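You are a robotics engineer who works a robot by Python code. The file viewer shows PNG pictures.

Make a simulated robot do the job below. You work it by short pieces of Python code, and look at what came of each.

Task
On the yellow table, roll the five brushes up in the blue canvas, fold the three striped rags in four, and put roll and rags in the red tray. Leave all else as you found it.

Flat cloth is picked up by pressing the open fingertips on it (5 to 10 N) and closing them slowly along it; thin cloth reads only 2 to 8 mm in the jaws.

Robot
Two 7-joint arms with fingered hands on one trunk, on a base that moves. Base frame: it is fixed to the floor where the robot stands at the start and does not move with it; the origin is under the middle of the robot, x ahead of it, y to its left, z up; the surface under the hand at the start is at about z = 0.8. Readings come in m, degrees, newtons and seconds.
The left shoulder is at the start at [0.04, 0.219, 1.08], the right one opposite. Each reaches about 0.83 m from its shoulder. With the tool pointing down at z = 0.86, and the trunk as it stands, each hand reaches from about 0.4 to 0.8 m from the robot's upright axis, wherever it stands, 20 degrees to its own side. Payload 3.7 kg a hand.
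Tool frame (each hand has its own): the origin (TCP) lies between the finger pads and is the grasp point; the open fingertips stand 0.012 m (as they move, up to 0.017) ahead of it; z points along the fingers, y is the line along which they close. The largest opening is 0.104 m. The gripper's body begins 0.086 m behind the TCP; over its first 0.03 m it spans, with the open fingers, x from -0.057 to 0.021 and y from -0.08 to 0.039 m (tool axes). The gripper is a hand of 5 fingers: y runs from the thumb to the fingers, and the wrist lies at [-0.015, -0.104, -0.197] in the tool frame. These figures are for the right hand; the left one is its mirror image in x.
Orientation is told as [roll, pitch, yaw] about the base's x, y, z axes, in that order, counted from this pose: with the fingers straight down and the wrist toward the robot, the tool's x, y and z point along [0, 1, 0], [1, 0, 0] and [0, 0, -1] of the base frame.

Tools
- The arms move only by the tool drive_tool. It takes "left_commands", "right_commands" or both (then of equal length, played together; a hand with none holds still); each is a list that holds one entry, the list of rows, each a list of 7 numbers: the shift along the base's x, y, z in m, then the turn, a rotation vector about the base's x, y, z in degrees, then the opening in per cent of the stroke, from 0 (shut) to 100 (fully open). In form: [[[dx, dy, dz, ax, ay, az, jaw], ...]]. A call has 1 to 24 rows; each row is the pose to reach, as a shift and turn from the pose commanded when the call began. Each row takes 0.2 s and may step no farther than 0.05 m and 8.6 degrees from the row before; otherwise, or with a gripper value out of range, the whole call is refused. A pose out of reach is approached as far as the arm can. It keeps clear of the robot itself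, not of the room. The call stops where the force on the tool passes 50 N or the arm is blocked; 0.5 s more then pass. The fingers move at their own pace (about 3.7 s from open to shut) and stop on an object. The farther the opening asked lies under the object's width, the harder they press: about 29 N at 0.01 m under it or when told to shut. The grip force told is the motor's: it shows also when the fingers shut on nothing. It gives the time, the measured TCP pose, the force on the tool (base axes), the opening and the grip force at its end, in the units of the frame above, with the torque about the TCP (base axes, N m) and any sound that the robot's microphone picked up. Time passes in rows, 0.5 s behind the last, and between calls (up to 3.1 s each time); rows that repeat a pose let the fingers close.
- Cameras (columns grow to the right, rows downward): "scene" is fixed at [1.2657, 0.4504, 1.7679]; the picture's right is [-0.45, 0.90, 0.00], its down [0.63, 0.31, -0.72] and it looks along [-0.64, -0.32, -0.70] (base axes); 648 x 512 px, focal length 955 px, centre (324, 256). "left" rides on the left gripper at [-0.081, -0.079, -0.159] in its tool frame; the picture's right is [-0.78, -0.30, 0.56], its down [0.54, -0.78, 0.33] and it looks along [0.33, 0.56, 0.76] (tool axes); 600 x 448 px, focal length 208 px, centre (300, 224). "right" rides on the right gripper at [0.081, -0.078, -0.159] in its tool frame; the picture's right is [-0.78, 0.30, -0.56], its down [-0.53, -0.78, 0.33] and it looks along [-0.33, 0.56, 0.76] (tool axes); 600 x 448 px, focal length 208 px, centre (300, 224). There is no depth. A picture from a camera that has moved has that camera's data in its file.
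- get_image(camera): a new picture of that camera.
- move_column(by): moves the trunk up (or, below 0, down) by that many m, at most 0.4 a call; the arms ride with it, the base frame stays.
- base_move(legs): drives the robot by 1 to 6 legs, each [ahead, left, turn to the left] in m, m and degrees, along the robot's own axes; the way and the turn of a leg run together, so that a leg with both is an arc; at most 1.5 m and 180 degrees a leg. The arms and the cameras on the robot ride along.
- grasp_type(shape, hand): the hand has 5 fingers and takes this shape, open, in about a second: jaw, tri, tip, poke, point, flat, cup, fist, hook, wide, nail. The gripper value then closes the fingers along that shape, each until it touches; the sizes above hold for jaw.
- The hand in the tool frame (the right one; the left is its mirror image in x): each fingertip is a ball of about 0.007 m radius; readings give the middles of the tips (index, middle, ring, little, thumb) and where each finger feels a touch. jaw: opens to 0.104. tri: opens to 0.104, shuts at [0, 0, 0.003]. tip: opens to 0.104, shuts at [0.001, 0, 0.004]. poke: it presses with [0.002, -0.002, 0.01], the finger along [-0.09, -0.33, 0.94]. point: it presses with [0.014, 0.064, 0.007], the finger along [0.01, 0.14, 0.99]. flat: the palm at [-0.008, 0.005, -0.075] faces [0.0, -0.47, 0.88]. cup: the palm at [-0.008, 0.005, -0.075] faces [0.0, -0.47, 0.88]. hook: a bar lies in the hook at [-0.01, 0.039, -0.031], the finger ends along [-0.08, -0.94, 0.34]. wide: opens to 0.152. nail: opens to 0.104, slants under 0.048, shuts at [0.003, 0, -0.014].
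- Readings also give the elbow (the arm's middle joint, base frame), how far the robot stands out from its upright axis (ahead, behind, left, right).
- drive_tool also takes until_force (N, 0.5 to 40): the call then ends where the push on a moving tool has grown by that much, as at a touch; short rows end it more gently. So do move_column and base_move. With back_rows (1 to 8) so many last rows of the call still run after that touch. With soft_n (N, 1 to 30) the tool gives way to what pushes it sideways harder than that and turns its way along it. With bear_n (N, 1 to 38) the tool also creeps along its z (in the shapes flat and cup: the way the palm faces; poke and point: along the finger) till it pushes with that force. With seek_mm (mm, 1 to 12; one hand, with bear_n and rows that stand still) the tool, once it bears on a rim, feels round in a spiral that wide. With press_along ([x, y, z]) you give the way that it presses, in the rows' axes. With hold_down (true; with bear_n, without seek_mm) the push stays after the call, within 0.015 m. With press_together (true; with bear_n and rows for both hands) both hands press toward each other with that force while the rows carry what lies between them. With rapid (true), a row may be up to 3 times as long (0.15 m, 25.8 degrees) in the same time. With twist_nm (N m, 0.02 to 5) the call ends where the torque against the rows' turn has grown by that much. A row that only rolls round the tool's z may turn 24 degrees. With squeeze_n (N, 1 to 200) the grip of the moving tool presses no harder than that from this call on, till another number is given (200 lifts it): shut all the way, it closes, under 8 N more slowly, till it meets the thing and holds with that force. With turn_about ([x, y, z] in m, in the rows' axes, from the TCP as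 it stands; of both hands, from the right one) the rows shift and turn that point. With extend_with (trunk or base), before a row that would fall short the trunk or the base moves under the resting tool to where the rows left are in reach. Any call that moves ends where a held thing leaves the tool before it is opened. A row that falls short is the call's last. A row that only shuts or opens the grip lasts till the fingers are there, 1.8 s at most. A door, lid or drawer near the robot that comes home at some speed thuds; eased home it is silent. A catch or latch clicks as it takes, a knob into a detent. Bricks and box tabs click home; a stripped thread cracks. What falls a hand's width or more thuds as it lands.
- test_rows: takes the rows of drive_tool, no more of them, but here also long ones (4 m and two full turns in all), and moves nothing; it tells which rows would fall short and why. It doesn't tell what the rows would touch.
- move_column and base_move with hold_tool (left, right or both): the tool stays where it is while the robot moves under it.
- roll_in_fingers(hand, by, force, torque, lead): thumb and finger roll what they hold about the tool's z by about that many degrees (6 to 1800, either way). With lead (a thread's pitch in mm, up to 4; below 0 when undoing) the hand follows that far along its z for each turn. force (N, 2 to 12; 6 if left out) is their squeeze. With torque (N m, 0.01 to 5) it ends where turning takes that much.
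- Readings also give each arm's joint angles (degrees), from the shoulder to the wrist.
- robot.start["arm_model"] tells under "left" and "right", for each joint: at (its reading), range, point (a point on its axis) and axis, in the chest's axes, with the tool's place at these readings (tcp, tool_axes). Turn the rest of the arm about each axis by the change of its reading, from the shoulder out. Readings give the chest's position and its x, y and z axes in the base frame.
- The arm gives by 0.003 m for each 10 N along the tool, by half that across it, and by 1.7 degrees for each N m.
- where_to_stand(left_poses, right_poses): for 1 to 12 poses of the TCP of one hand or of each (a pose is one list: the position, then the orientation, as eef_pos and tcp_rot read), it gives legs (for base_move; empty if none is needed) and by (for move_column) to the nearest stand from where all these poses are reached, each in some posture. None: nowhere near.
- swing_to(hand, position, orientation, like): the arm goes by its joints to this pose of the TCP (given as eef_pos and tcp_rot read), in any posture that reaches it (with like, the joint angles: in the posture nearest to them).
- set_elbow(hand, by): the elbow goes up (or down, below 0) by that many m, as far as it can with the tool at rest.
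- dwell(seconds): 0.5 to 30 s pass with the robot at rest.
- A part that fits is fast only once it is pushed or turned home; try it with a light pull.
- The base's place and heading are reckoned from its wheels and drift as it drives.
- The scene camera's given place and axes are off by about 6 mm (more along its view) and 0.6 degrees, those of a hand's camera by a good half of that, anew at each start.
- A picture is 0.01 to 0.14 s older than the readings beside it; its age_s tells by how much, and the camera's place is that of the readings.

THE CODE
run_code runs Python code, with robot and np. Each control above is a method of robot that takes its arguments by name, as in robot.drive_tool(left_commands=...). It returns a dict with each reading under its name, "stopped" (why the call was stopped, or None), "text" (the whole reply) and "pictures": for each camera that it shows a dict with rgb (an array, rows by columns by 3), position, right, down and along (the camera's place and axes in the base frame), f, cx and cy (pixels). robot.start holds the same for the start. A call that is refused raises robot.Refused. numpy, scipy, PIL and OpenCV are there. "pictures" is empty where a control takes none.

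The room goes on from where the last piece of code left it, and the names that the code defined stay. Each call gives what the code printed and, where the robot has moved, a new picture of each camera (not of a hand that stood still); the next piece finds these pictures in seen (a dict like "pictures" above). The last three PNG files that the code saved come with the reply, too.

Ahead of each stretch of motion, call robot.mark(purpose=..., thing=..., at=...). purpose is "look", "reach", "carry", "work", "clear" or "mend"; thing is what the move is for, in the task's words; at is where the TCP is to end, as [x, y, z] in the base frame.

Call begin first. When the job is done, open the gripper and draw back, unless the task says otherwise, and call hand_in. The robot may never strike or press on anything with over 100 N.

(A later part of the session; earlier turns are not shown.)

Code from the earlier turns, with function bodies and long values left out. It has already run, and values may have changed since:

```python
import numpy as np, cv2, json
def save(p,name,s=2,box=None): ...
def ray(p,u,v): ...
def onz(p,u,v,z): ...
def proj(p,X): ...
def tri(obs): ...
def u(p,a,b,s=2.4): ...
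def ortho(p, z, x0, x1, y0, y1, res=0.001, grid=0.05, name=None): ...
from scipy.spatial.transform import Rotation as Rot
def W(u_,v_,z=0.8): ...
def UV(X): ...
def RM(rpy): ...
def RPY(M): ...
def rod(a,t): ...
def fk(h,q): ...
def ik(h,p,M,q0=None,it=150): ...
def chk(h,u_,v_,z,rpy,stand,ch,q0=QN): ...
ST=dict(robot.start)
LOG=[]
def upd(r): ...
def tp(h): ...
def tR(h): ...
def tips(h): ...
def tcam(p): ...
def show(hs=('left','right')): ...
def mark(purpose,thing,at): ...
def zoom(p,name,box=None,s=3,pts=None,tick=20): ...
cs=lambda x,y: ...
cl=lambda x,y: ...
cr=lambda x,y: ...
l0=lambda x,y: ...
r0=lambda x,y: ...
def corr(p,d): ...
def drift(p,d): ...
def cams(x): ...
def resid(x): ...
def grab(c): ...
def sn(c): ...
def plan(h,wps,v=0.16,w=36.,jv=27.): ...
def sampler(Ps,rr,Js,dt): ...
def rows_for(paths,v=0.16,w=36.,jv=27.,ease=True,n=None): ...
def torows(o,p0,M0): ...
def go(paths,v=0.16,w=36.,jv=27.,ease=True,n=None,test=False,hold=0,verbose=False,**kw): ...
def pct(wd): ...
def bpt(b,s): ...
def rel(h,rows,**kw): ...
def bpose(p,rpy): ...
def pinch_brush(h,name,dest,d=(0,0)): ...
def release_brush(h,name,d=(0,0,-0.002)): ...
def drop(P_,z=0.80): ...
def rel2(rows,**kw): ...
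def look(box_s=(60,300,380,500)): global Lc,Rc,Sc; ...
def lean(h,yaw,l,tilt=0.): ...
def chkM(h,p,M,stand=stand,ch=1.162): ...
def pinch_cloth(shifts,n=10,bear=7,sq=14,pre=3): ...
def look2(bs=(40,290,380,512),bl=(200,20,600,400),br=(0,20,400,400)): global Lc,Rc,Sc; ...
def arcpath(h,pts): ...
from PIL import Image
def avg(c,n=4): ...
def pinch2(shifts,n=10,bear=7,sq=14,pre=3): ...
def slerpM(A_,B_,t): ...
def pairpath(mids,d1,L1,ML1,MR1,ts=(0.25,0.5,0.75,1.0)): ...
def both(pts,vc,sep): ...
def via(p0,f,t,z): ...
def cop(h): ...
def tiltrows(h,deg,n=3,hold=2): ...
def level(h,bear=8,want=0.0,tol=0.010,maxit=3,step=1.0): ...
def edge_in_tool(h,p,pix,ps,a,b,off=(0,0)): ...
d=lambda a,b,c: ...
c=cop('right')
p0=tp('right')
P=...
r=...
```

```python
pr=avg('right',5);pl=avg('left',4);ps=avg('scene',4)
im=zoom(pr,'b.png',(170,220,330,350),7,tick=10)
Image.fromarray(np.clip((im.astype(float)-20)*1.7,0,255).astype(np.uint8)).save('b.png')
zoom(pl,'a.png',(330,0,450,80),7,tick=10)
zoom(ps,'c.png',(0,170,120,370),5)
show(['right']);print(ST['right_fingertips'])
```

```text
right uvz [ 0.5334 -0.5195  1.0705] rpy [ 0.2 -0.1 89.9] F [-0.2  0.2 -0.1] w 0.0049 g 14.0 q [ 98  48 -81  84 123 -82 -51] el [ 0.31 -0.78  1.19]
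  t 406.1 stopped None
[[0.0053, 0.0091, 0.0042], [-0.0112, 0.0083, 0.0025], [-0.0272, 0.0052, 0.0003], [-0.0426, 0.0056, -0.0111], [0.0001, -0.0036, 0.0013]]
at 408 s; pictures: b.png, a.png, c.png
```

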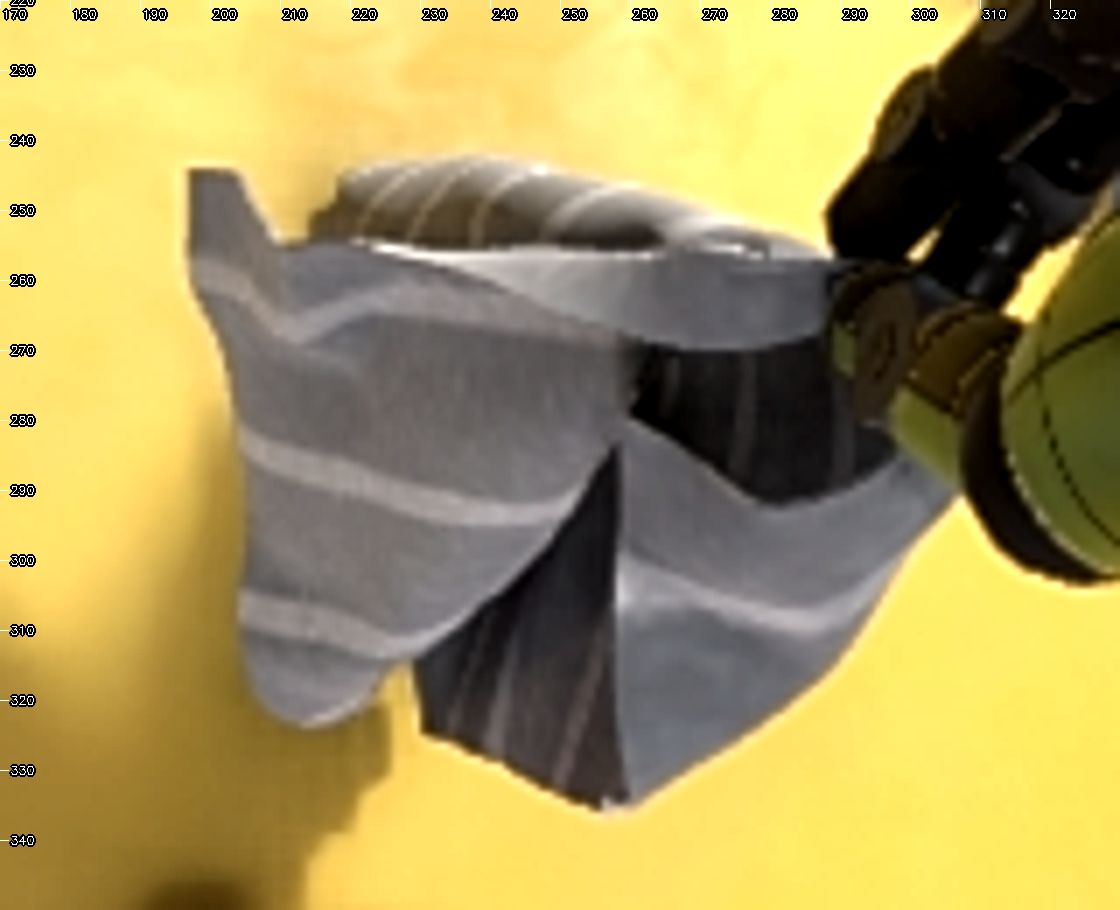

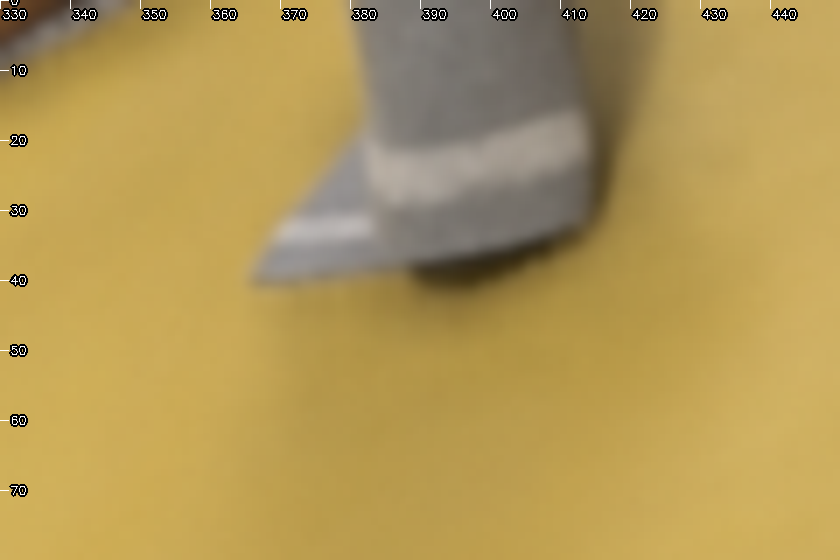

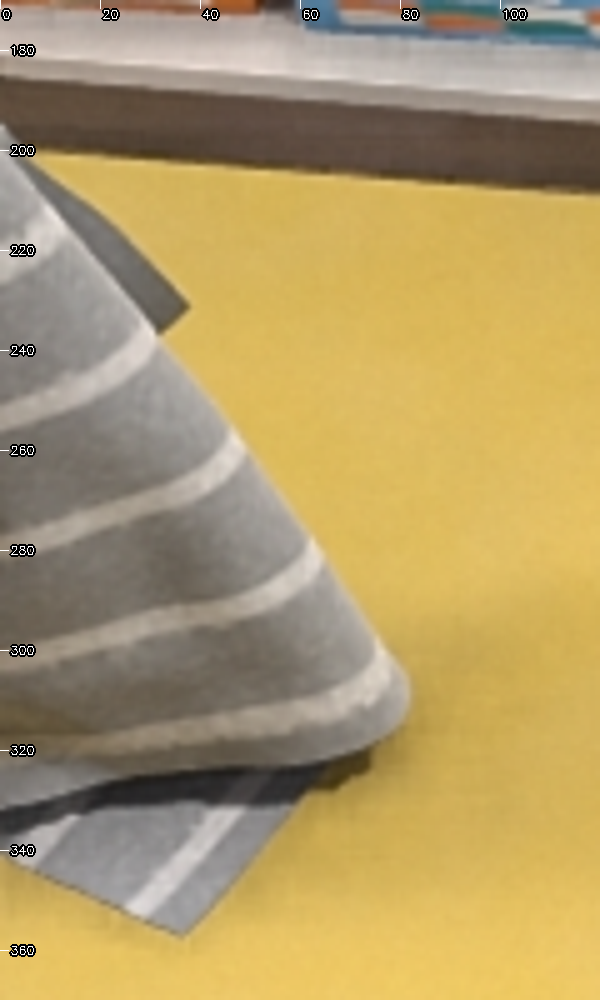

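```python
for a in [(197,244),(203.5,244)]:
    print(a,tri([(pr,*a),(ps,38,232)]))
for x,y in [(37,357),(64,323),(0,340),(82,312)]: print((x,y),onz(ps,x,y,0.80).round(3))
print(onz(pl,365.5,40.5,0.8).round(3))
import re
for tx in LOG[-75:]:
    g=lambda k:(re.search(r'^'+k+r': (.*)$',tx,re.M) or [0,''])[1]
    t=float(g('t'))
    if 270<t<345: print(t,'L',g('left_eef_pos'),g('left_tcp_rot'),g('left_width'),'| R',g('right_eef_pos'),g('right_width'))
```

```text
(197, 244) (array([ 0.4513, -0.496 ,  0.8921]), array([0.0002, 0.0002]))
(203.5, 244) (array([ 0.4585, -0.4927,  0.8985]), array([0.001, 0.001]))
(37, 357) [ 0.59  -0.468  0.8  ]
(64, 323) [ 0.528 -0.452  0.8  ]
(0, 340) [ 0.568 -0.527  0.8  ]
(82, 312) [ 0.505 -0.434  0.8  ]
[ 0.59  -0.469  0.8  ]
272.7 L [0.5849, 0.1782, 0.9312] [2.2, -1.9, -35.5] 0.0435 | R [0.657, 0.0034, 0.8091] 0.01
274.2 L [0.5852, 0.1784, 0.931] [2.2, -1.9, -35.5] 0.0435 | R [0.6562, 0.0019, 0.8347] 0.0095
275.5 L [0.5851, 0.1784, 0.931] [2.2, -1.9, -35.5] 0.0435 | R [0.6564, 0.0021, 0.812] 0.0095
279.6 L [0.5849, 0.1784, 0.9308] [2.2, -1.9, -35.6] 0.0435 | R [0.656, 0.0058, 0.8107] 0.0478
281.3 L [0.5851, 0.1783, 0.9309] [2.2, -1.9, -35.5] 0.0435 | R [0.6712, -0.023, 0.8115] 0.0467
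284.2 L [0.5849, 0.1785, 0.9308] [2.2, -1.9, -35.5] 0.0435 | R [0.6705, -0.0212, 0.8107] 0.0697
286.0 L [0.5844, 0.1782, 0.9313] [2.2, -1.9, -35.5] 0.0435 | R [0.7123, -0.0127, 0.812] 0.0578
288.9 L [0.5849, 0.1784, 0.9309] [2.2, -1.9, -35.5] 0.0435 | R [0.7128, -0.0117, 0.8106] 0.0842
294.8 L [0.585, 0.1781, 0.9309] [2.2, -1.9, -35.6] 0.0435 | R [0.7127, -0.0123, 0.8089] 0.1013
298.7 L [0.6343, 0.0887, 0.8354] [0.1, -1.2, -70.7] 0.0356 | R [0.7205, -0.2472, 0.8963] 0.0348
299.8 L [0.6341, 0.0882, 0.8113] [0.0, -1.2, -70.7] 0.0356 | R [0.7205, -0.247, 0.8964] 0.0348
300.8 L [0.6344, 0.0877, 0.8108] [0.2, -1.1, -70.6] 0.0365 | R [0.7201, -0.2473, 0.8964] 0.0348
306.5 L [0.6377, 0.0793, 0.8098] [0.1, -0.5, -70.7] 0.0111 | R [0.7204, -0.247, 0.8964] 0.0348
307.9 L [0.6389, 0.076, 0.8417] [0.0, -0.5, -70.8] 0.0078 | R [0.7206, -0.2472, 0.8959] 0.0348
315.2 L [0.698, -0.0889, 0.8476] [-0.1, 52.9, -71.0] 0.0076 | R [0.7691, -0.3846, 0.896] 0.0348
316.6 L [0.7024, -0.1034, 0.8411] [0.0, 66.2, -70.4] 0.0076 | R [0.7692, -0.3848, 0.8959] 0.0348
321.1 L [0.7192, -0.1596, 0.9163] [0.0, 37.7, -70.9] 0.0548 | R [0.7693, -0.385, 0.8957] 0.0348
323.1 L [0.6813, -0.0215, 0.8448] [-0.1, -4.0, -70.7] 0.0356 | R [0.7692, -0.3847, 0.8959] 0.0348
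324.3 L [0.6804, -0.0259, 0.8132] [-0.2, -3.8, -70.7] 0.0356 | R [0.7691, -0.3845, 0.896] 0.0348
327.9 L [0.6849, -0.0347, 0.8101] [0.2, -4.1, -70.6] 0.0127 | R [0.7689, -0.3846, 0.8961] 0.0348
330.4 L [0.6928, -0.06, 0.9521] [-0.3, -0.1, -70.6] 0.0119 | R [0.7693, -0.3848, 0.8959] 0.0348
336.0 L [0.6396, 0.0921, 0.8262] [0.2, -24.7, -70.6] 0.0119 | R [0.7689, -0.384, 0.896] 0.0348
339.3 L [0.6191, 0.0794, 0.9045] [-0.1, -3.0, -55.6] 0.0386 | R [0.7691, -0.384, 0.8958] 0.0348
343.5 L [0.5324, 0.0488, 0.9043] [-0.1, -3.1, -55.8] 0.0386 | R [0.544, -0.3571, 0.8444] 0.0273
at 408 s; pictures: none, as the robot has not moved
```

```python
def on_plane(p,pix,ps,a,b):
    o,da=ray(ps,*a);_,db=ray(ps,*b);n=np.cross(da,db);out=[]
    for x,y in pix:
        o2,dd=ray(p,x,y);X=o2+dd*((o-o2)@n)/(dd@n);out.append(X);print((x,y),X.round(4),'scene',proj(ps,X).round(1))
    return out
G5=np.array([0.4513,-0.496,0.8921])
print('E');on_plane(pr,[(203.5,244),(209,255)],ps,(38,232),(21,215));on_plane(pr,[(209,255),(220,254),(240,256)],ps,(21,215),(7,203))
print('cross');on_plane(pr,[(197,258),(201,272)],ps,(38,232),(31,237))
def on_sphere(p,x,y,C,R):
    o,dd=ray(p,x,y);dd=dd/np.linalg.norm(dd);t=(C-o)@dd;q=R*R-np.linalg.norm(o+t*dd-C)**2
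    return [(o+(t+s*np.sqrt(max(q,0)))*dd).round(4) for s in (-1,1)]
print(on_sphere(pr,203.5,244,G5,0.0225),on_sphere(pr,197,258,G5,0.019),on_sphere(pr,204,283,G5,0.056),on_sphere(pr,204,307,G5,0.093))
print(pr['position'])
```

```text
E
(203.5, 244) [ 0.4588 -0.4965  0.9081] scene [ 33.1 227. ]
(209, 255) [ 0.4687 -0.5264  0.977 ] scene [ -3.7 190.3]
(209, 255) [ 0.4694 -0.5234  0.9662] scene [  0.4 197.3]
(220, 254) [ 0.4787 -0.5193  0.9769] scene [ -1.2 195.9]
(240, 256) [ 0.495  -0.5197  1.0056] scene [-12.  186.7]
cross
(197, 258) [ 0.463  -0.5123  0.8835] scene [ 24.6 241.5]
(201, 272) [ 0.4792 -0.5268  0.8787] scene [ 10.8 251.5]
[array([ 0.4587, -0.4982,  0.9132]), array([ 0.4598, -0.4858,  0.8739])] [array([ 0.4628, -0.5135,  0.8882]), array([ 0.4628, -0.5135,  0.8882])] [array([ 0.4903, -0.5408,  0.8891]), array([ 0.4903, -0.5408,  0.8891])] [array([ 0.5041, -0.5708,  0.9081]), array([ 0.5085, -0.5686,  0.8821])]
[ 0.45016125 -0.59811184  1.22982049]
at 408 s; pictures: none, as the robot has not moved
```

```python
MD=RM([-64,0,-4])
P={'right':[((0.535,-0.47,1.11),lean('right',75,5,0),None),((0.535,-0.42,1.135),lean('right',55,8,0),None)],
   'left':[((0.45,-0.10,0.96),RM([-25,0,-25]),None),((0.475,-0.255,1.005),MD,pct(0.036))]}
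r=go(P,test=True)
if 'every row' in r['text']:
    mark('mend','grey striped rag: take a free corner again',(0.475,-0.255,1.005))
    r=go(P,v=0.12)
    r=upd(robot.dwell(seconds=1.0))
    show(['left','right'])
    pr=avg('right',2);pl=avg('left',2);ps=avg('scene',2)
    im=zoom(pr,'b.png',(150,200,330,370),6,tick=10)
    Image.fromarray(np.clip((im.astype(float)-20)*1.5,0,255).astype(np.uint8)).save('b.png')
    zoom(pl,'a.png',(230,80,480,340),4)
    zoom(ps,'c.png',(0,100,200,380),4)
```

```text
12 rows: every row is in reach
left fingertips at the last pose, as now bent (base frame): [[0.556, -0.084, 1.009], [0.554, -0.076, 0.993], [0.552, -0.065, 0.98], [0.549, -0.048, 0.972], [0.511, -0.092, 1.004]]
right fingertips at the last pose, as now bent (base frame): [[0.642, -0.209, 1.131], [0.657, -0.215, 1.134], [0.671, -0.223, 1.137], [0.685, -0.226, 1.152], [0.643, -0.223, 1.134]]
left uvz [ 0.4751 -0.2545  1.0058] rpy [-63.7  -0.2  -4.2] F [-0.3 -0.1  0.4] w 0.037 g 0.0 q [ 59  68 -71 126  68 -19  80] el [0.2  0.17 1.1 ]
right uvz [ 0.5354 -0.4202  1.1353] rpy [-6.6 -4.5 55.5] F [-0.4  0.1 -0.2] w 0.0049 g 13.8 q [113  43 -89 103  99 -62   7] el [ 0.31 -0.76  1.26]
  t 412.9 stopped None
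at 414 s; pictures: scene, right, left, b.png, a.png, c.png
```

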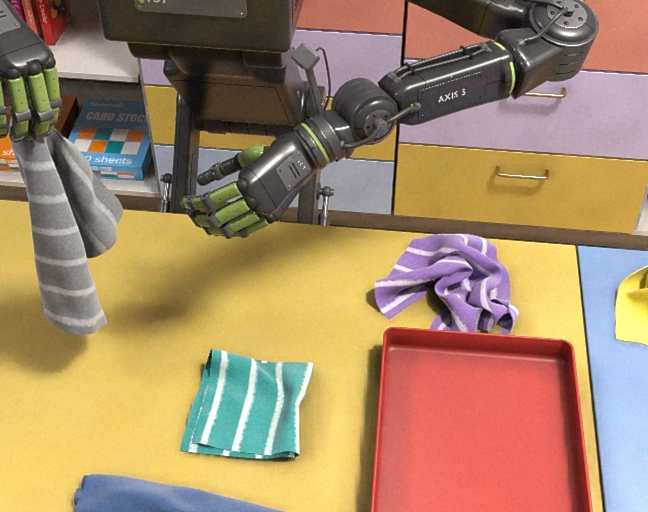

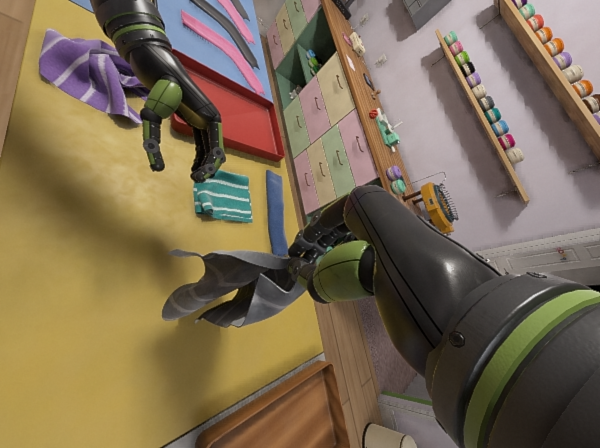

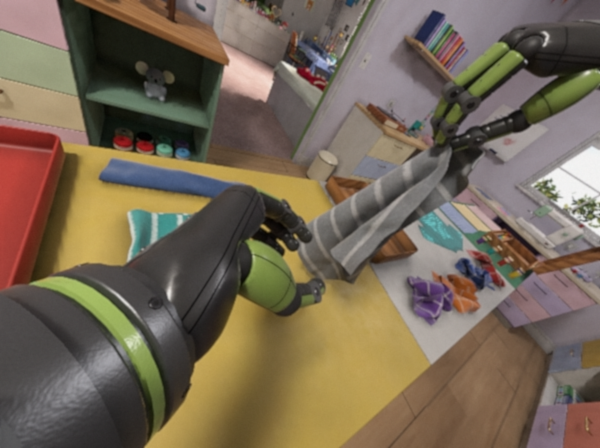

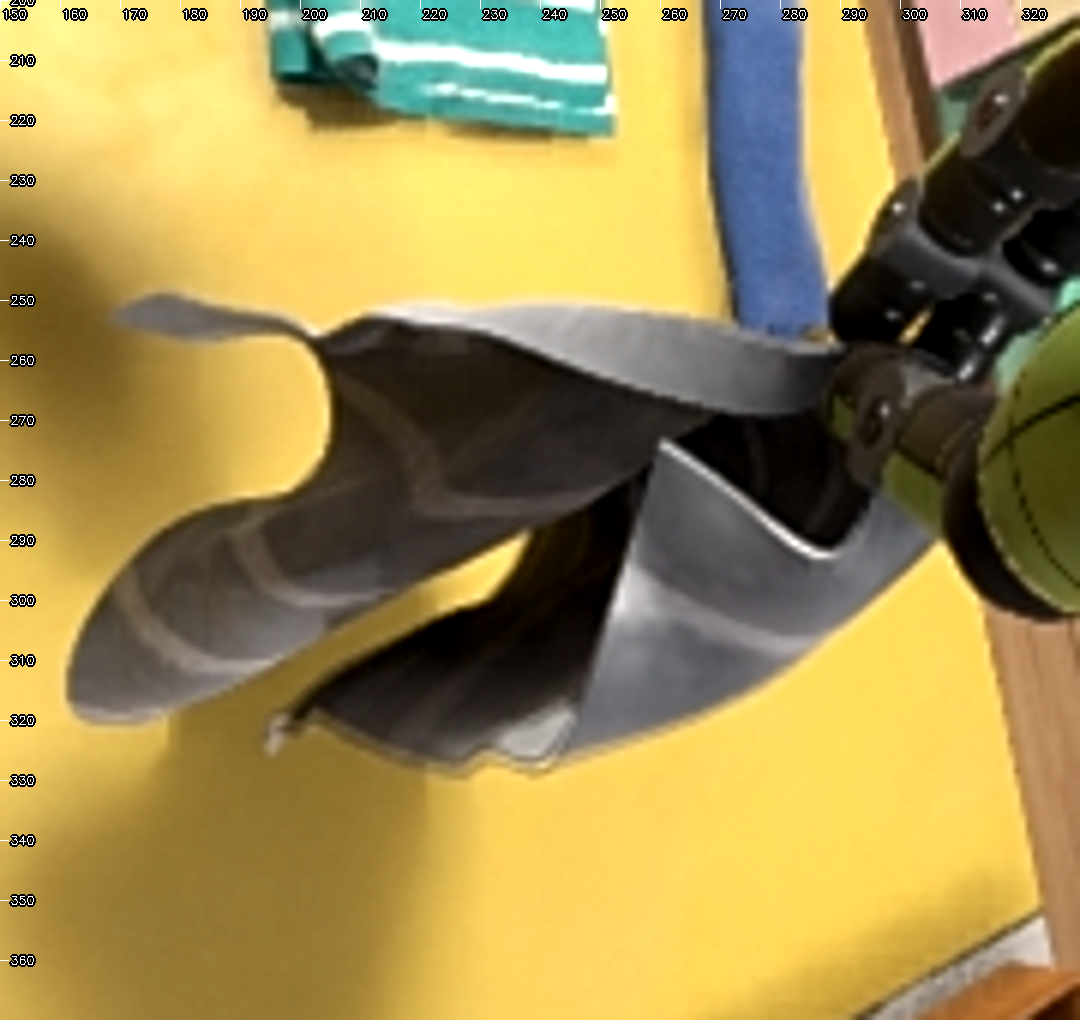

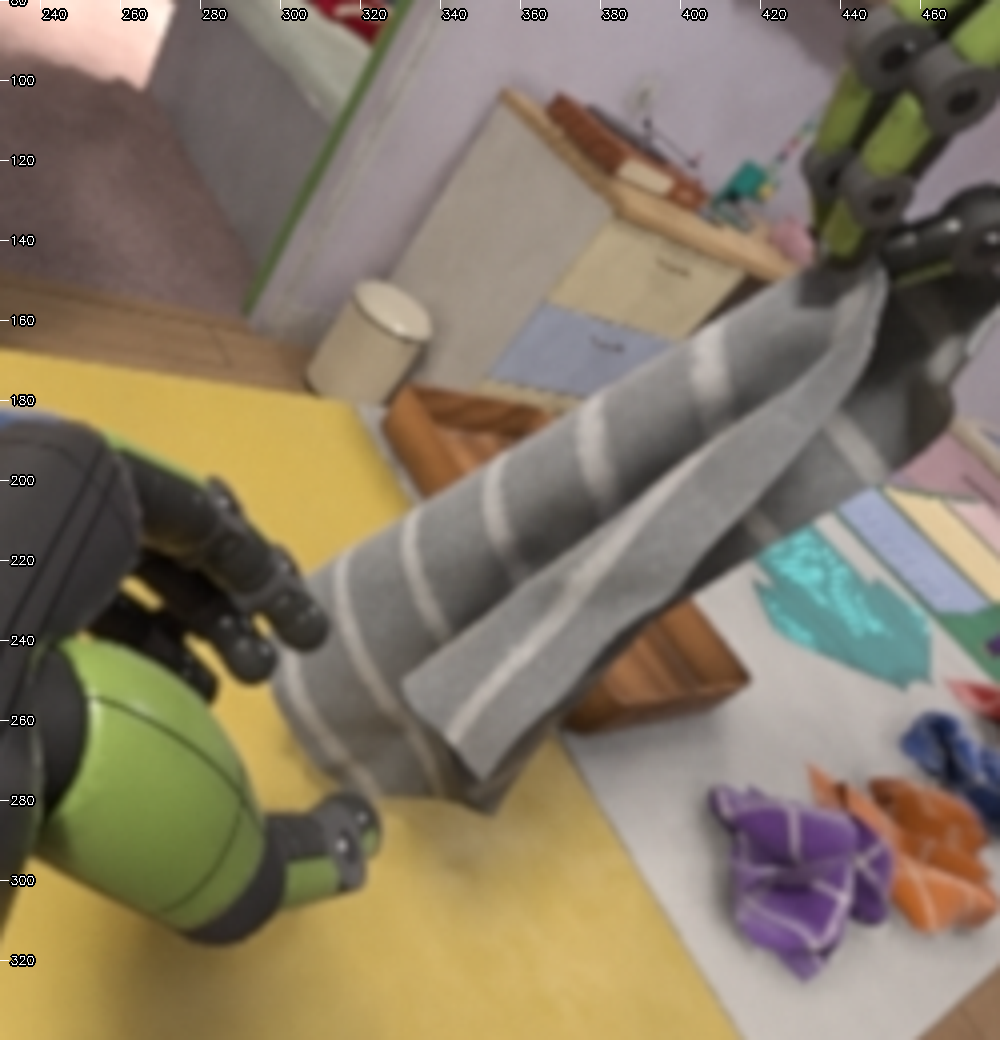

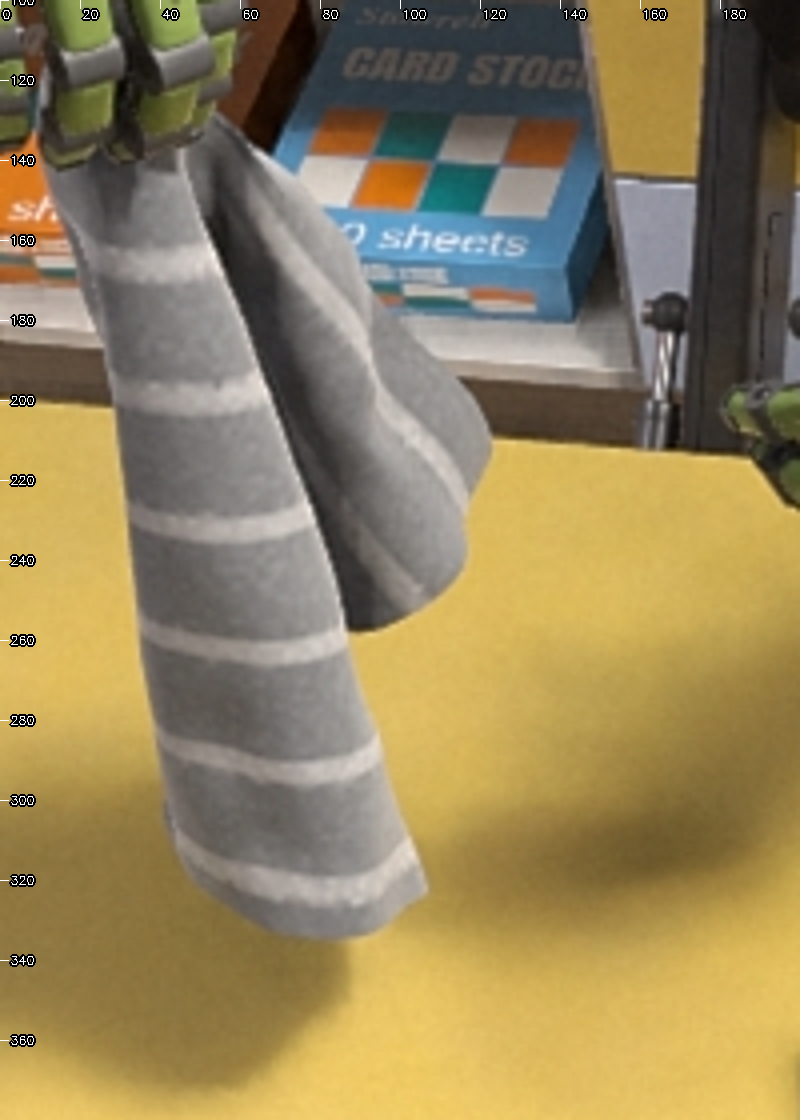

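```python
pr=avg('right',4);pl=avg('left',4);ps=avg('scene',4)
print('G5',tri([(pr,168,252),(pl,351,275),(ps,123,210)]),tri([(pl,351,275),(ps,123,210)]),tri([(pr,168,252),(pl,351,275)]))
print('s1',tri([(pl,343,263),(ps,116.5,226)]))
print('bend',tri([(pl,331,251),(ps,116,240)]))
on_plane(pl,[(370,255),(385,239)],ps,(119,201),(93,173))
on_plane(pl,[(358,246),(374,226)],ps,(116.5,226),(94,198))
im=zoom(pr,'b.png',(150,220,260,330),9,tick=10)
zoom(pl,'a.png',(300,180,420,300),8,tick=10)
zoom(ps,'c.png',(60,140,140,270),8,tick=10)
```

```text
G5 (array([ 0.4691, -0.3636,  0.9569]), array([0.0037, 0.0055, 0.004 ])) (array([ 0.4711, -0.3594,  0.9606]), array([0.0036, 0.0036])) (array([ 0.4718, -0.3652,  0.9507]), array([0.003, 0.003]))
s1 (array([ 0.4934, -0.363 ,  0.9538]), array([0.0027, 0.0027]))
bend (array([ 0.5167, -0.3564,  0.9511]), array([0.0038, 0.0038]))
(370, 255) [ 0.4801 -0.3658  0.9957] scene [113.7 195.3]
(385, 239) [ 0.4869 -0.3749  1.0213] scene [101.6 182.2]
(358, 246) [ 0.502  -0.3701  0.9838] scene [106.8 213.8]
(374, 226) [ 0.5113 -0.3781  1.0173] scene [ 93.6 197.5]
at 414 s; pictures: b.png, a.png, c.png
```

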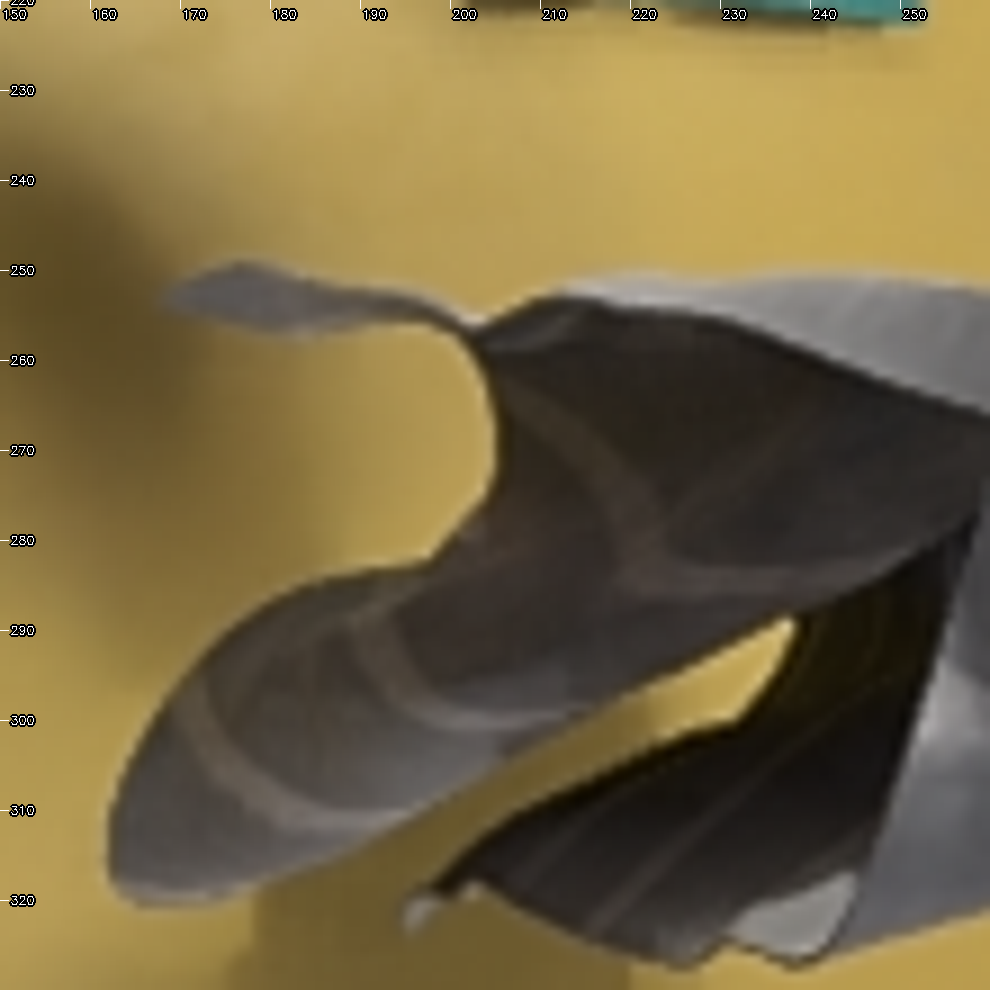

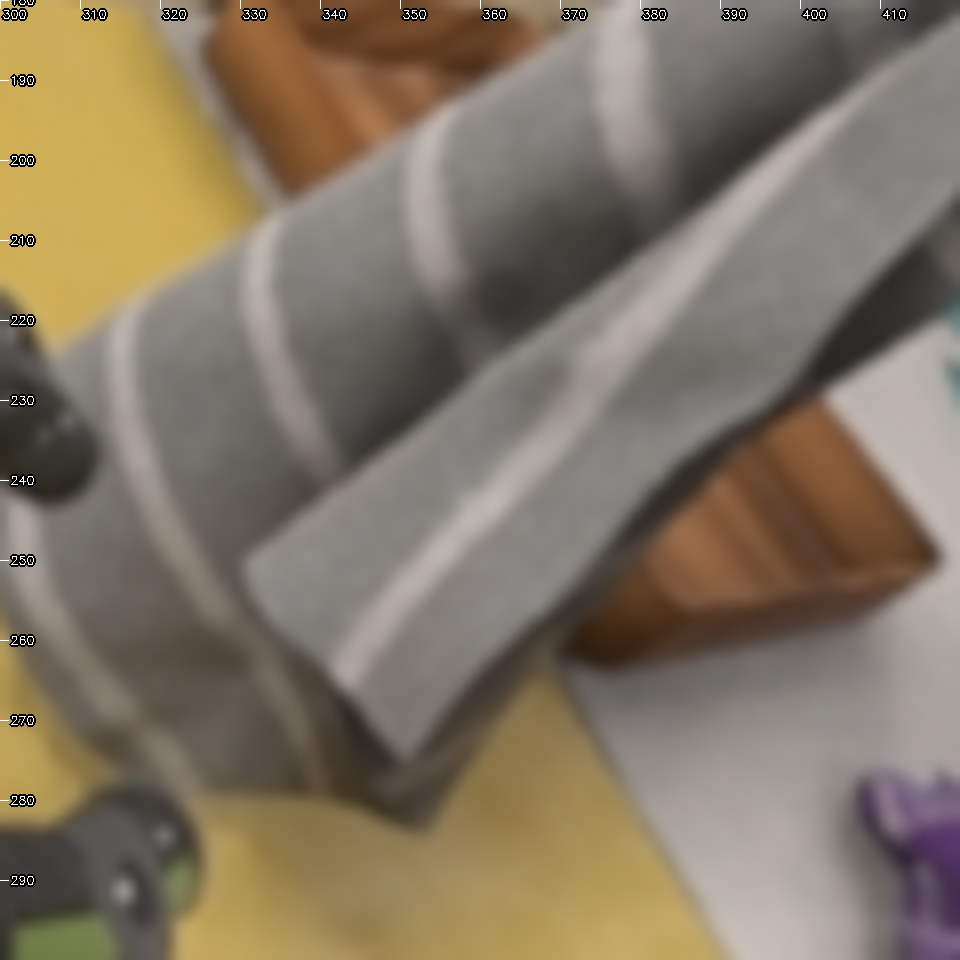

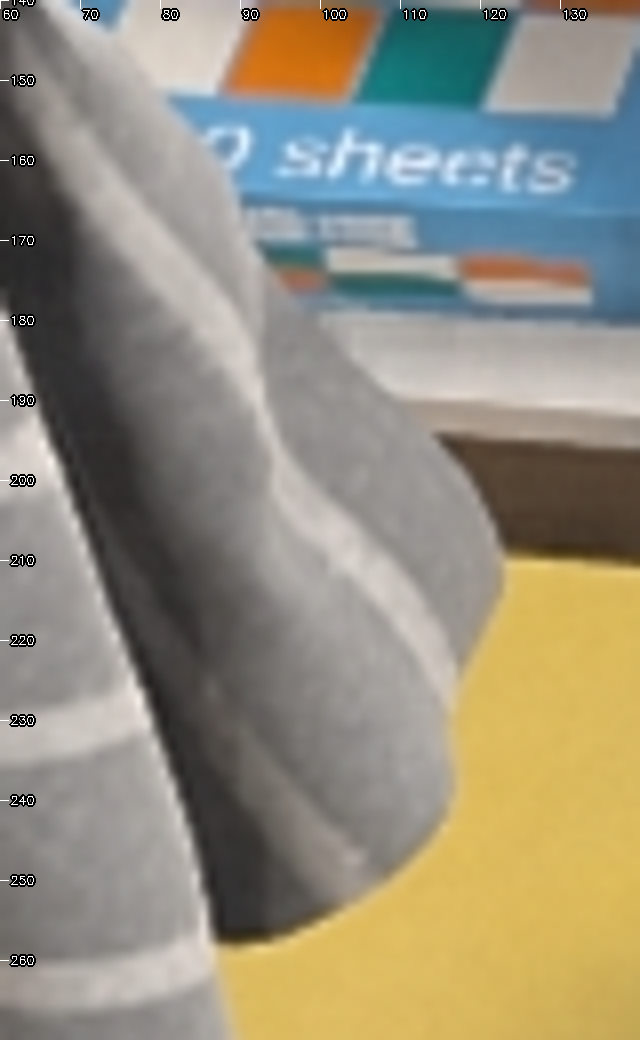

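```python
print([ (j['range']) for j in robot.start['arm_model']['left']['joints']] if 'joints' in robot.start['arm_model']['left'] else robot.start['arm_model']['left'].keys())
M0=tR('right')
Rz=lambda a:Rot.from_euler('z',a,degrees=True).as_matrix()
for dy,pu in [(-60,0.52),(-75,0.50),(-85,0.50),(-75,0.53)]:
    print('right',dy,pu,end=' ');r=go({'right':[((pu,-0.42,1.135),Rz(dy)@M0,None)]},test=True) if False else robot.test_rows(right_commands=[torows(rows_for({'right':[((pu,-0.42,1.135),Rz(dy)@M0,None)]},0.16,36,27,True,6)['right'],tp('right'),tR('right'))]);print(r['text'].split('\n')[0][:300])
for yw,ro in [(5,-64),(15,-64),(25,-64),(15,-55),(25,-55)]:
    print('left',yw,ro,end=' ');r=robot.test_rows(left_commands=[torows(rows_for({'left':[((0.53,-0.36,0.972),RM([ro,0,yw]),None)]},0.16,36,27,True,6)['left'],tp('left'),tR('left'))]);print(r['text'].split('\n')[0][:300])
```

```text
dict_keys(['at', 'range', 'point', 'axis', 'slides', 'tcp', 'tool_axes'])
right -60 0.52 every row is in reach
right -75 0.5 every row is in reach
right -85 0.5 every row is in reach
right -75 0.53 every row is in reach
left 5 -64 every row is in reach
left 15 -64 every row is in reach
left 25 -64 every row is in reach
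left 15 -55 every row is in reach
left 25 -55 every row is in reach
at 414 s; pictures: scene
```

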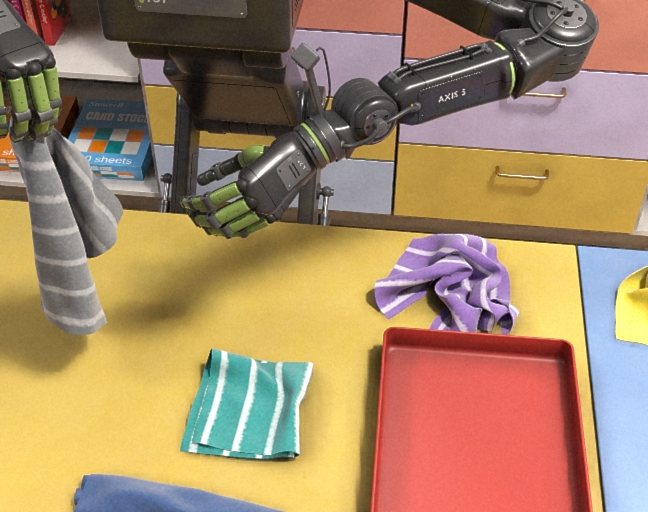

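```python
MD=RM([-60,0,18]);G=d(0.5295,-0.366,0.978)
P={'right':[((0.49,-0.42,1.135),Rz(-72)@M0,None)],'left':[(G-0.085*MD[:,2],MD,pct(0.036))]}
r=go(P,test=True)
if 'every row' in r['text']:
    mark('mend','grey striped rag: take a free corner again',G-0.085*MD[:,2])
    r=go(P,w=30)
    r=upd(robot.dwell(seconds=1.0))
    show(['left','right'])
    pr=avg('right',1);pl=avg('left',1);ps=avg('scene',1)
    pr=avg('right',3);pl=avg('left',3);ps=avg('scene',3)
    zoom(pr,'b.png',(100,170,300,350),5,tick=10,pts=tips('left'))
    zoom(pl,'a.png',(270,160,430,320),6,tick=10,pts=[G])
    zoom(ps,'c.png',(20,100,220,330),5,pts=tips('left'))
```

```text
12 rows: every row is in reach
left fingertips at the last pose, as now bent (base frame): [[0.6, -0.102, 1.023], [0.595, -0.095, 1.008], [0.588, -0.086, 0.995], [0.579, -0.07, 0.988], [0.557, -0.128, 1.018]]
right fingertips at the last pose, as now bent (base frame): [[0.61, -0.229, 1.131], [0.609, -0.245, 1.133], [0.606, -0.261, 1.137], [0.608, -0.275, 1.152], [0.597, -0.234, 1.133]]
left uvz [ 0.5066 -0.2963  1.0205] rpy [-60.3   0.2  17.9] F [-0.1  0.   0.5] w 0.037 g 0.0 q [ 50  49 -58 134  24 -59 122] el [0.26 0.11 1.03]
right uvz [ 0.4902 -0.4195  1.134 ] rpy [ -6.6  -4.6 -16.4] F [0.  0.3 0. ] w 0.0049 g 13.3 q [ 128   24 -100  111   85  -97   97] el [ 0.32 -0.67  1.34]
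  t 418.0 stopped None
at 419 s; pictures: scene, right, left, b.png, a.png, c.png
```

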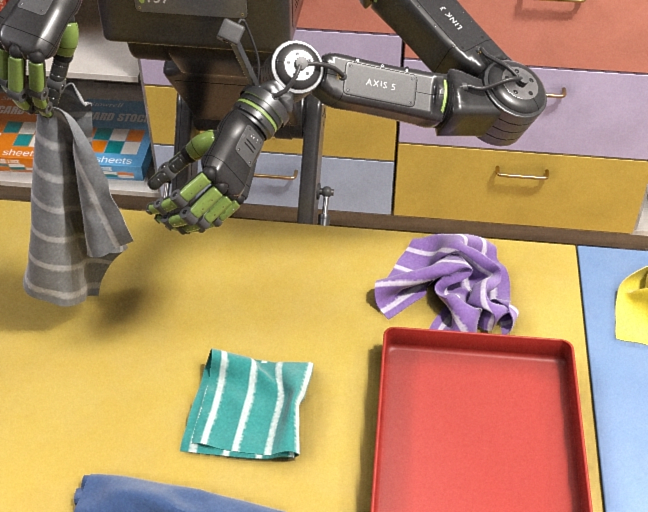

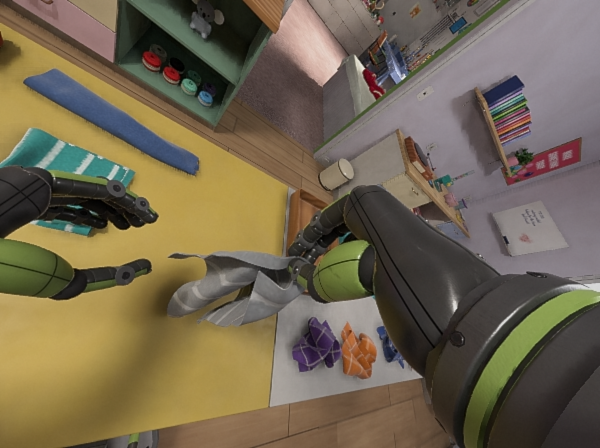

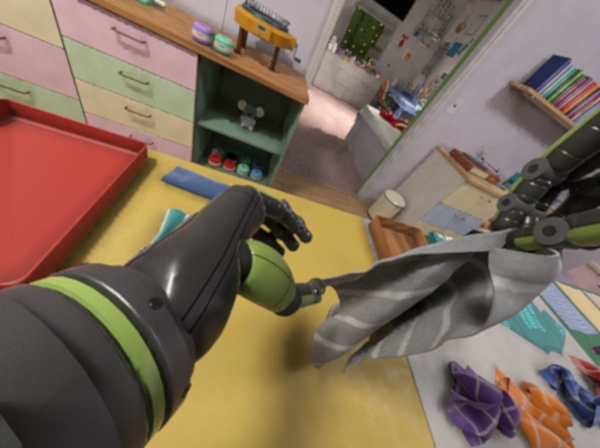

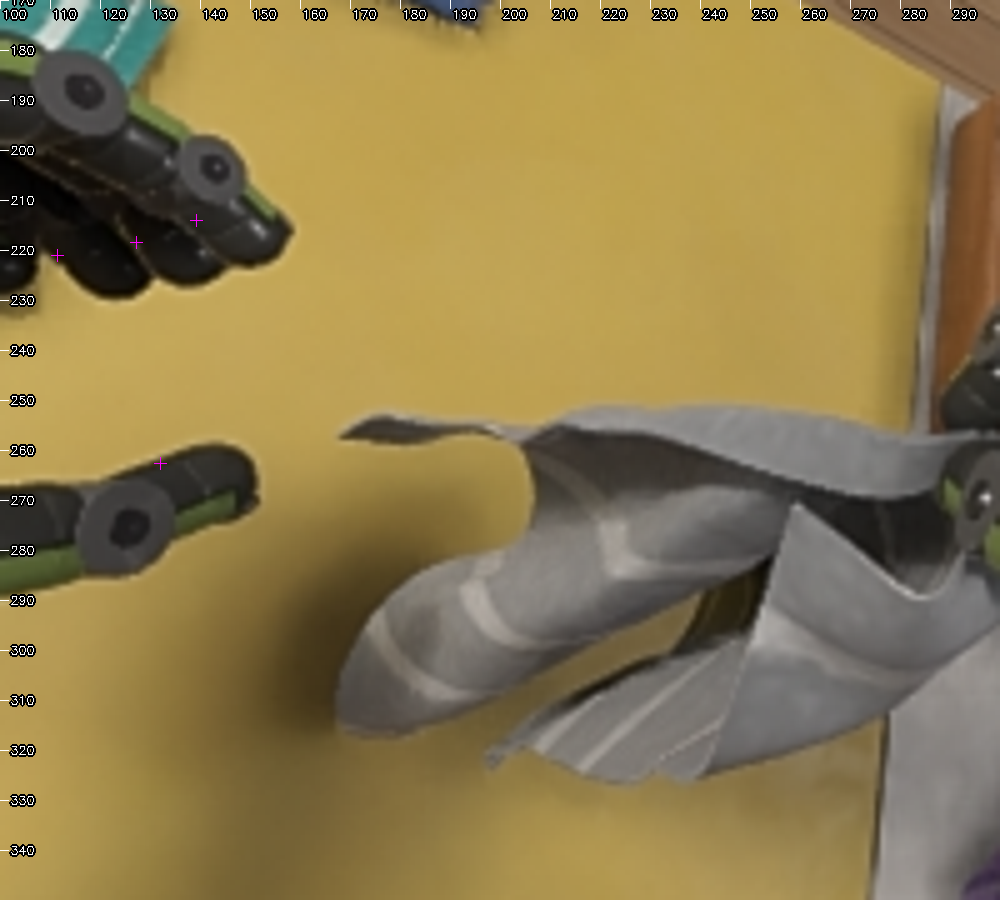

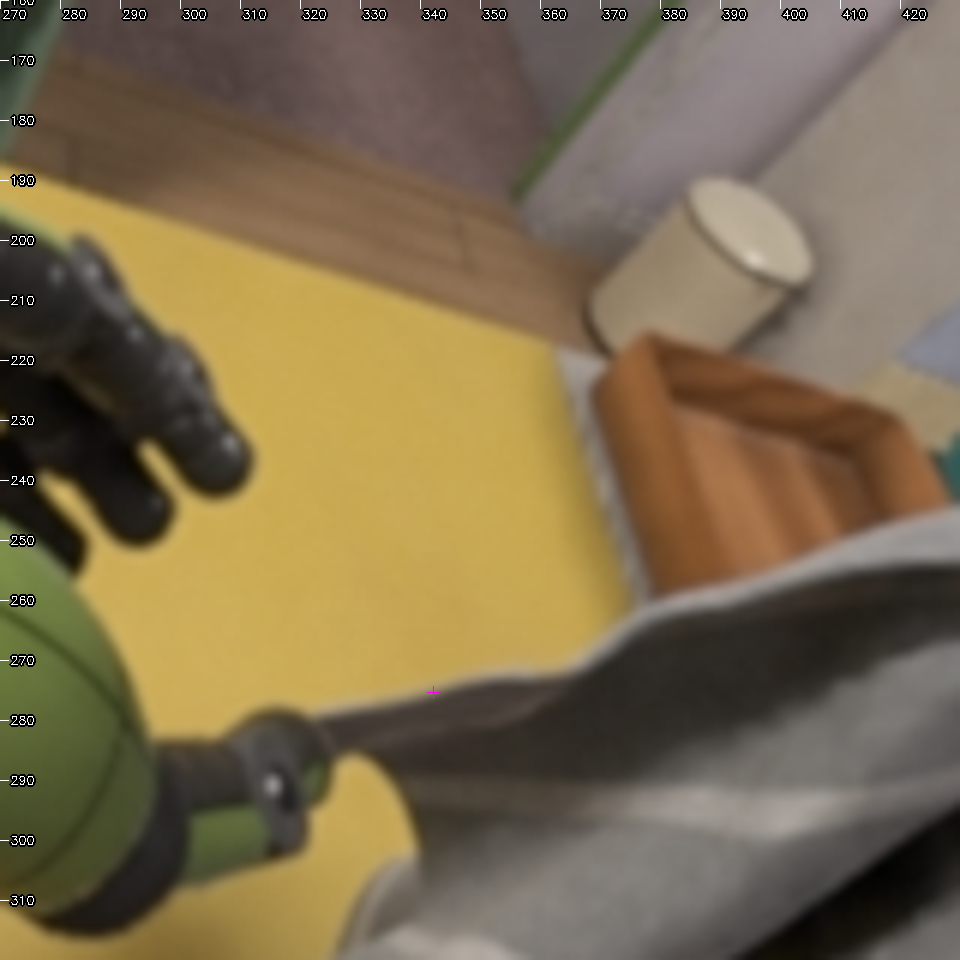

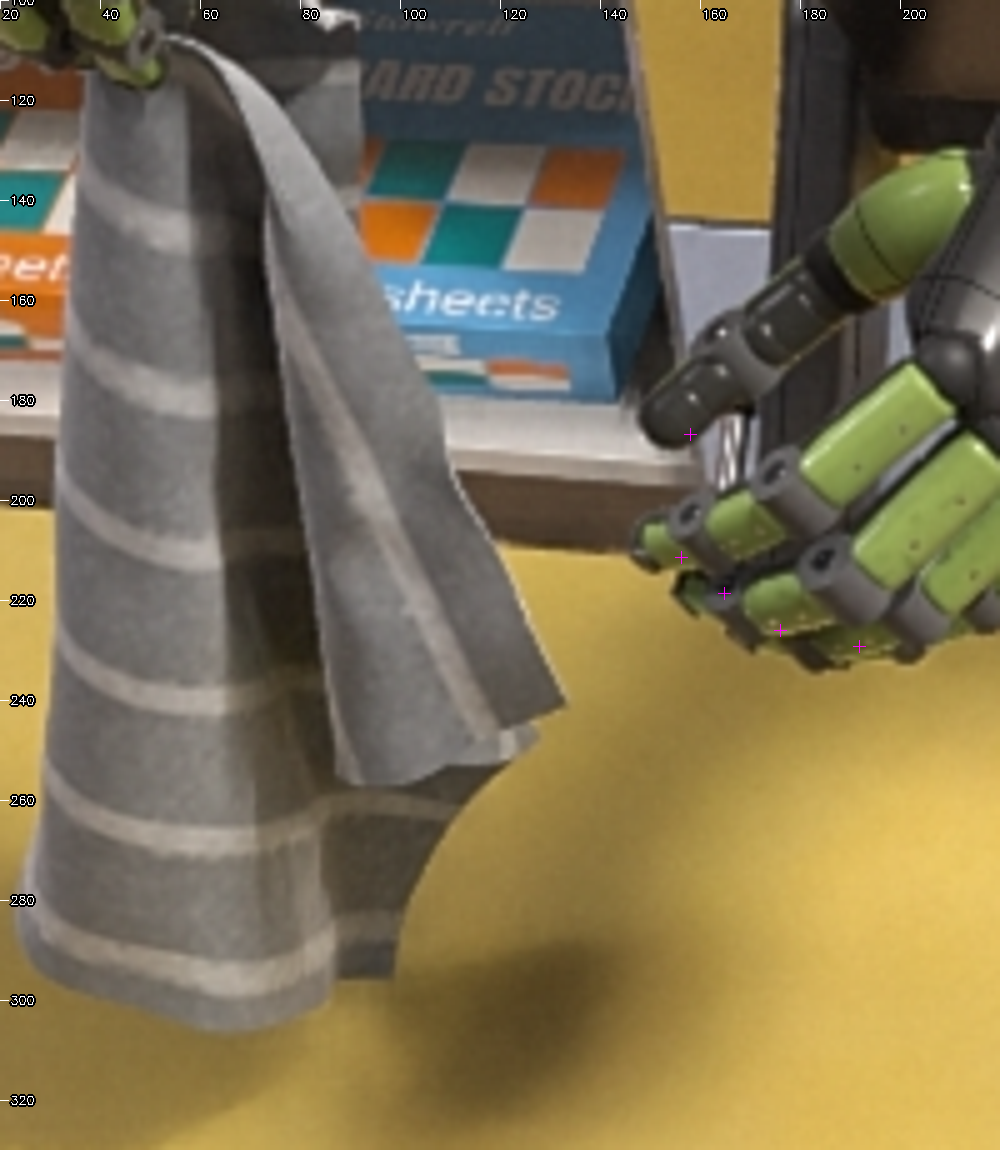

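```python
X,res=tri([(pr,168,257),(ps,133,241)]);print('G5',X,res)
Tb,res=tri([(pr,144,266),(ps,154,183)]);print('thumb',Tb,res,tips('left')[4].round(4),(Tb-tips('left')[4]).round(4))
Ib,res=tri([(pr,151,217),(ps,152,209)]);print('index',Ib,res,tips('left')[0].round(4),(Ib-tips('left')[0]).round(4))
off=0.5*((Tb-tips('left')[4])+(Ib-tips('left')[0]))
G5=X-off;print('G5 in left told frame',G5.round(4),'left px',proj(pl,G5).round(1))
Es=on_plane(pr,[(176,253),(190,254),(205,255)],ps,(133,241),(111,196))
S1=tri([(pr,181,258),(ps,118,246)]);print(S1)
for q in [X]+Es+[S1[0]]: print(((q-off-G)@MD).round(4), proj(pl,q-off).round(1))
```

```text
G5 [ 0.5133 -0.3404  0.9521] [0.0021 0.0021]
thumb [ 0.4818 -0.3132  1.0223] [0.0024 0.0024] [ 0.4841 -0.3056  1.0189] [-0.0023 -0.0076  0.0034]
index [ 0.5317 -0.3024  1.0251] [0.0026 0.0026] [ 0.5327 -0.2947  1.0228] [-0.001  -0.0077  0.0023]
G5 in left told frame [ 0.515  -0.3327  0.9493] left px [309.3 291.3]
(176, 253) [ 0.5133 -0.3453  0.9823] scene [124.  222.5]
(190, 254) [ 0.5081 -0.3552  1.0107] scene [113.7 201.4]
(205, 255) [ 0.5032 -0.3646  1.0377] scene [103.7 181. ]
(array([ 0.5179, -0.3583,  0.9456]), array([0.0011, 0.0011]))
[ 0.0429 -0.0036 -0.0169] [309.3 291.3]
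[ 0.0145 -0.0051 -0.028 ] [324.  281.4]
[-0.0141 -0.0131 -0.0354] [345.1 275.8]
[-0.0411 -0.0206 -0.0425] [368.8 269.5]
[ 0.0394 -0.0047  0.0023] [319.2 292.3]
at 419 s; pictures: none, as the robot has not moved
```

```python
Pg=G+MD@d(0.016,-0.002,-0.009)
mark('mend','grey striped rag: take a free corner again',Pg)
r=go({'left':[(Pg-0.035*MD[:,2],MD,None),(Pg,MD,None)]},v=0.07)
show(['left'])
pr=avg('right',2);pl=avg('left',2);ps=avg('scene',2)
zoom(pr,'b.png',(100,170,300,350),5,tick=10)
zoom(pl,'a.png',(260,190,420,320),6,tick=10)
zoom(ps,'c.png',(20,100,220,330),4)
```

```text
left uvz [ 0.5227 -0.3522  0.9676] rpy [-59.8  -0.3  18.3] F [-0.5  0.1  0.3] w 0.037 g 0.0 q [ 46  36 -63 126  10 -60 123] el [0.28 0.06 0.98]
  t 420.3 stopped None
at 420 s; pictures: scene, left, b.png, a.png, c.png
```

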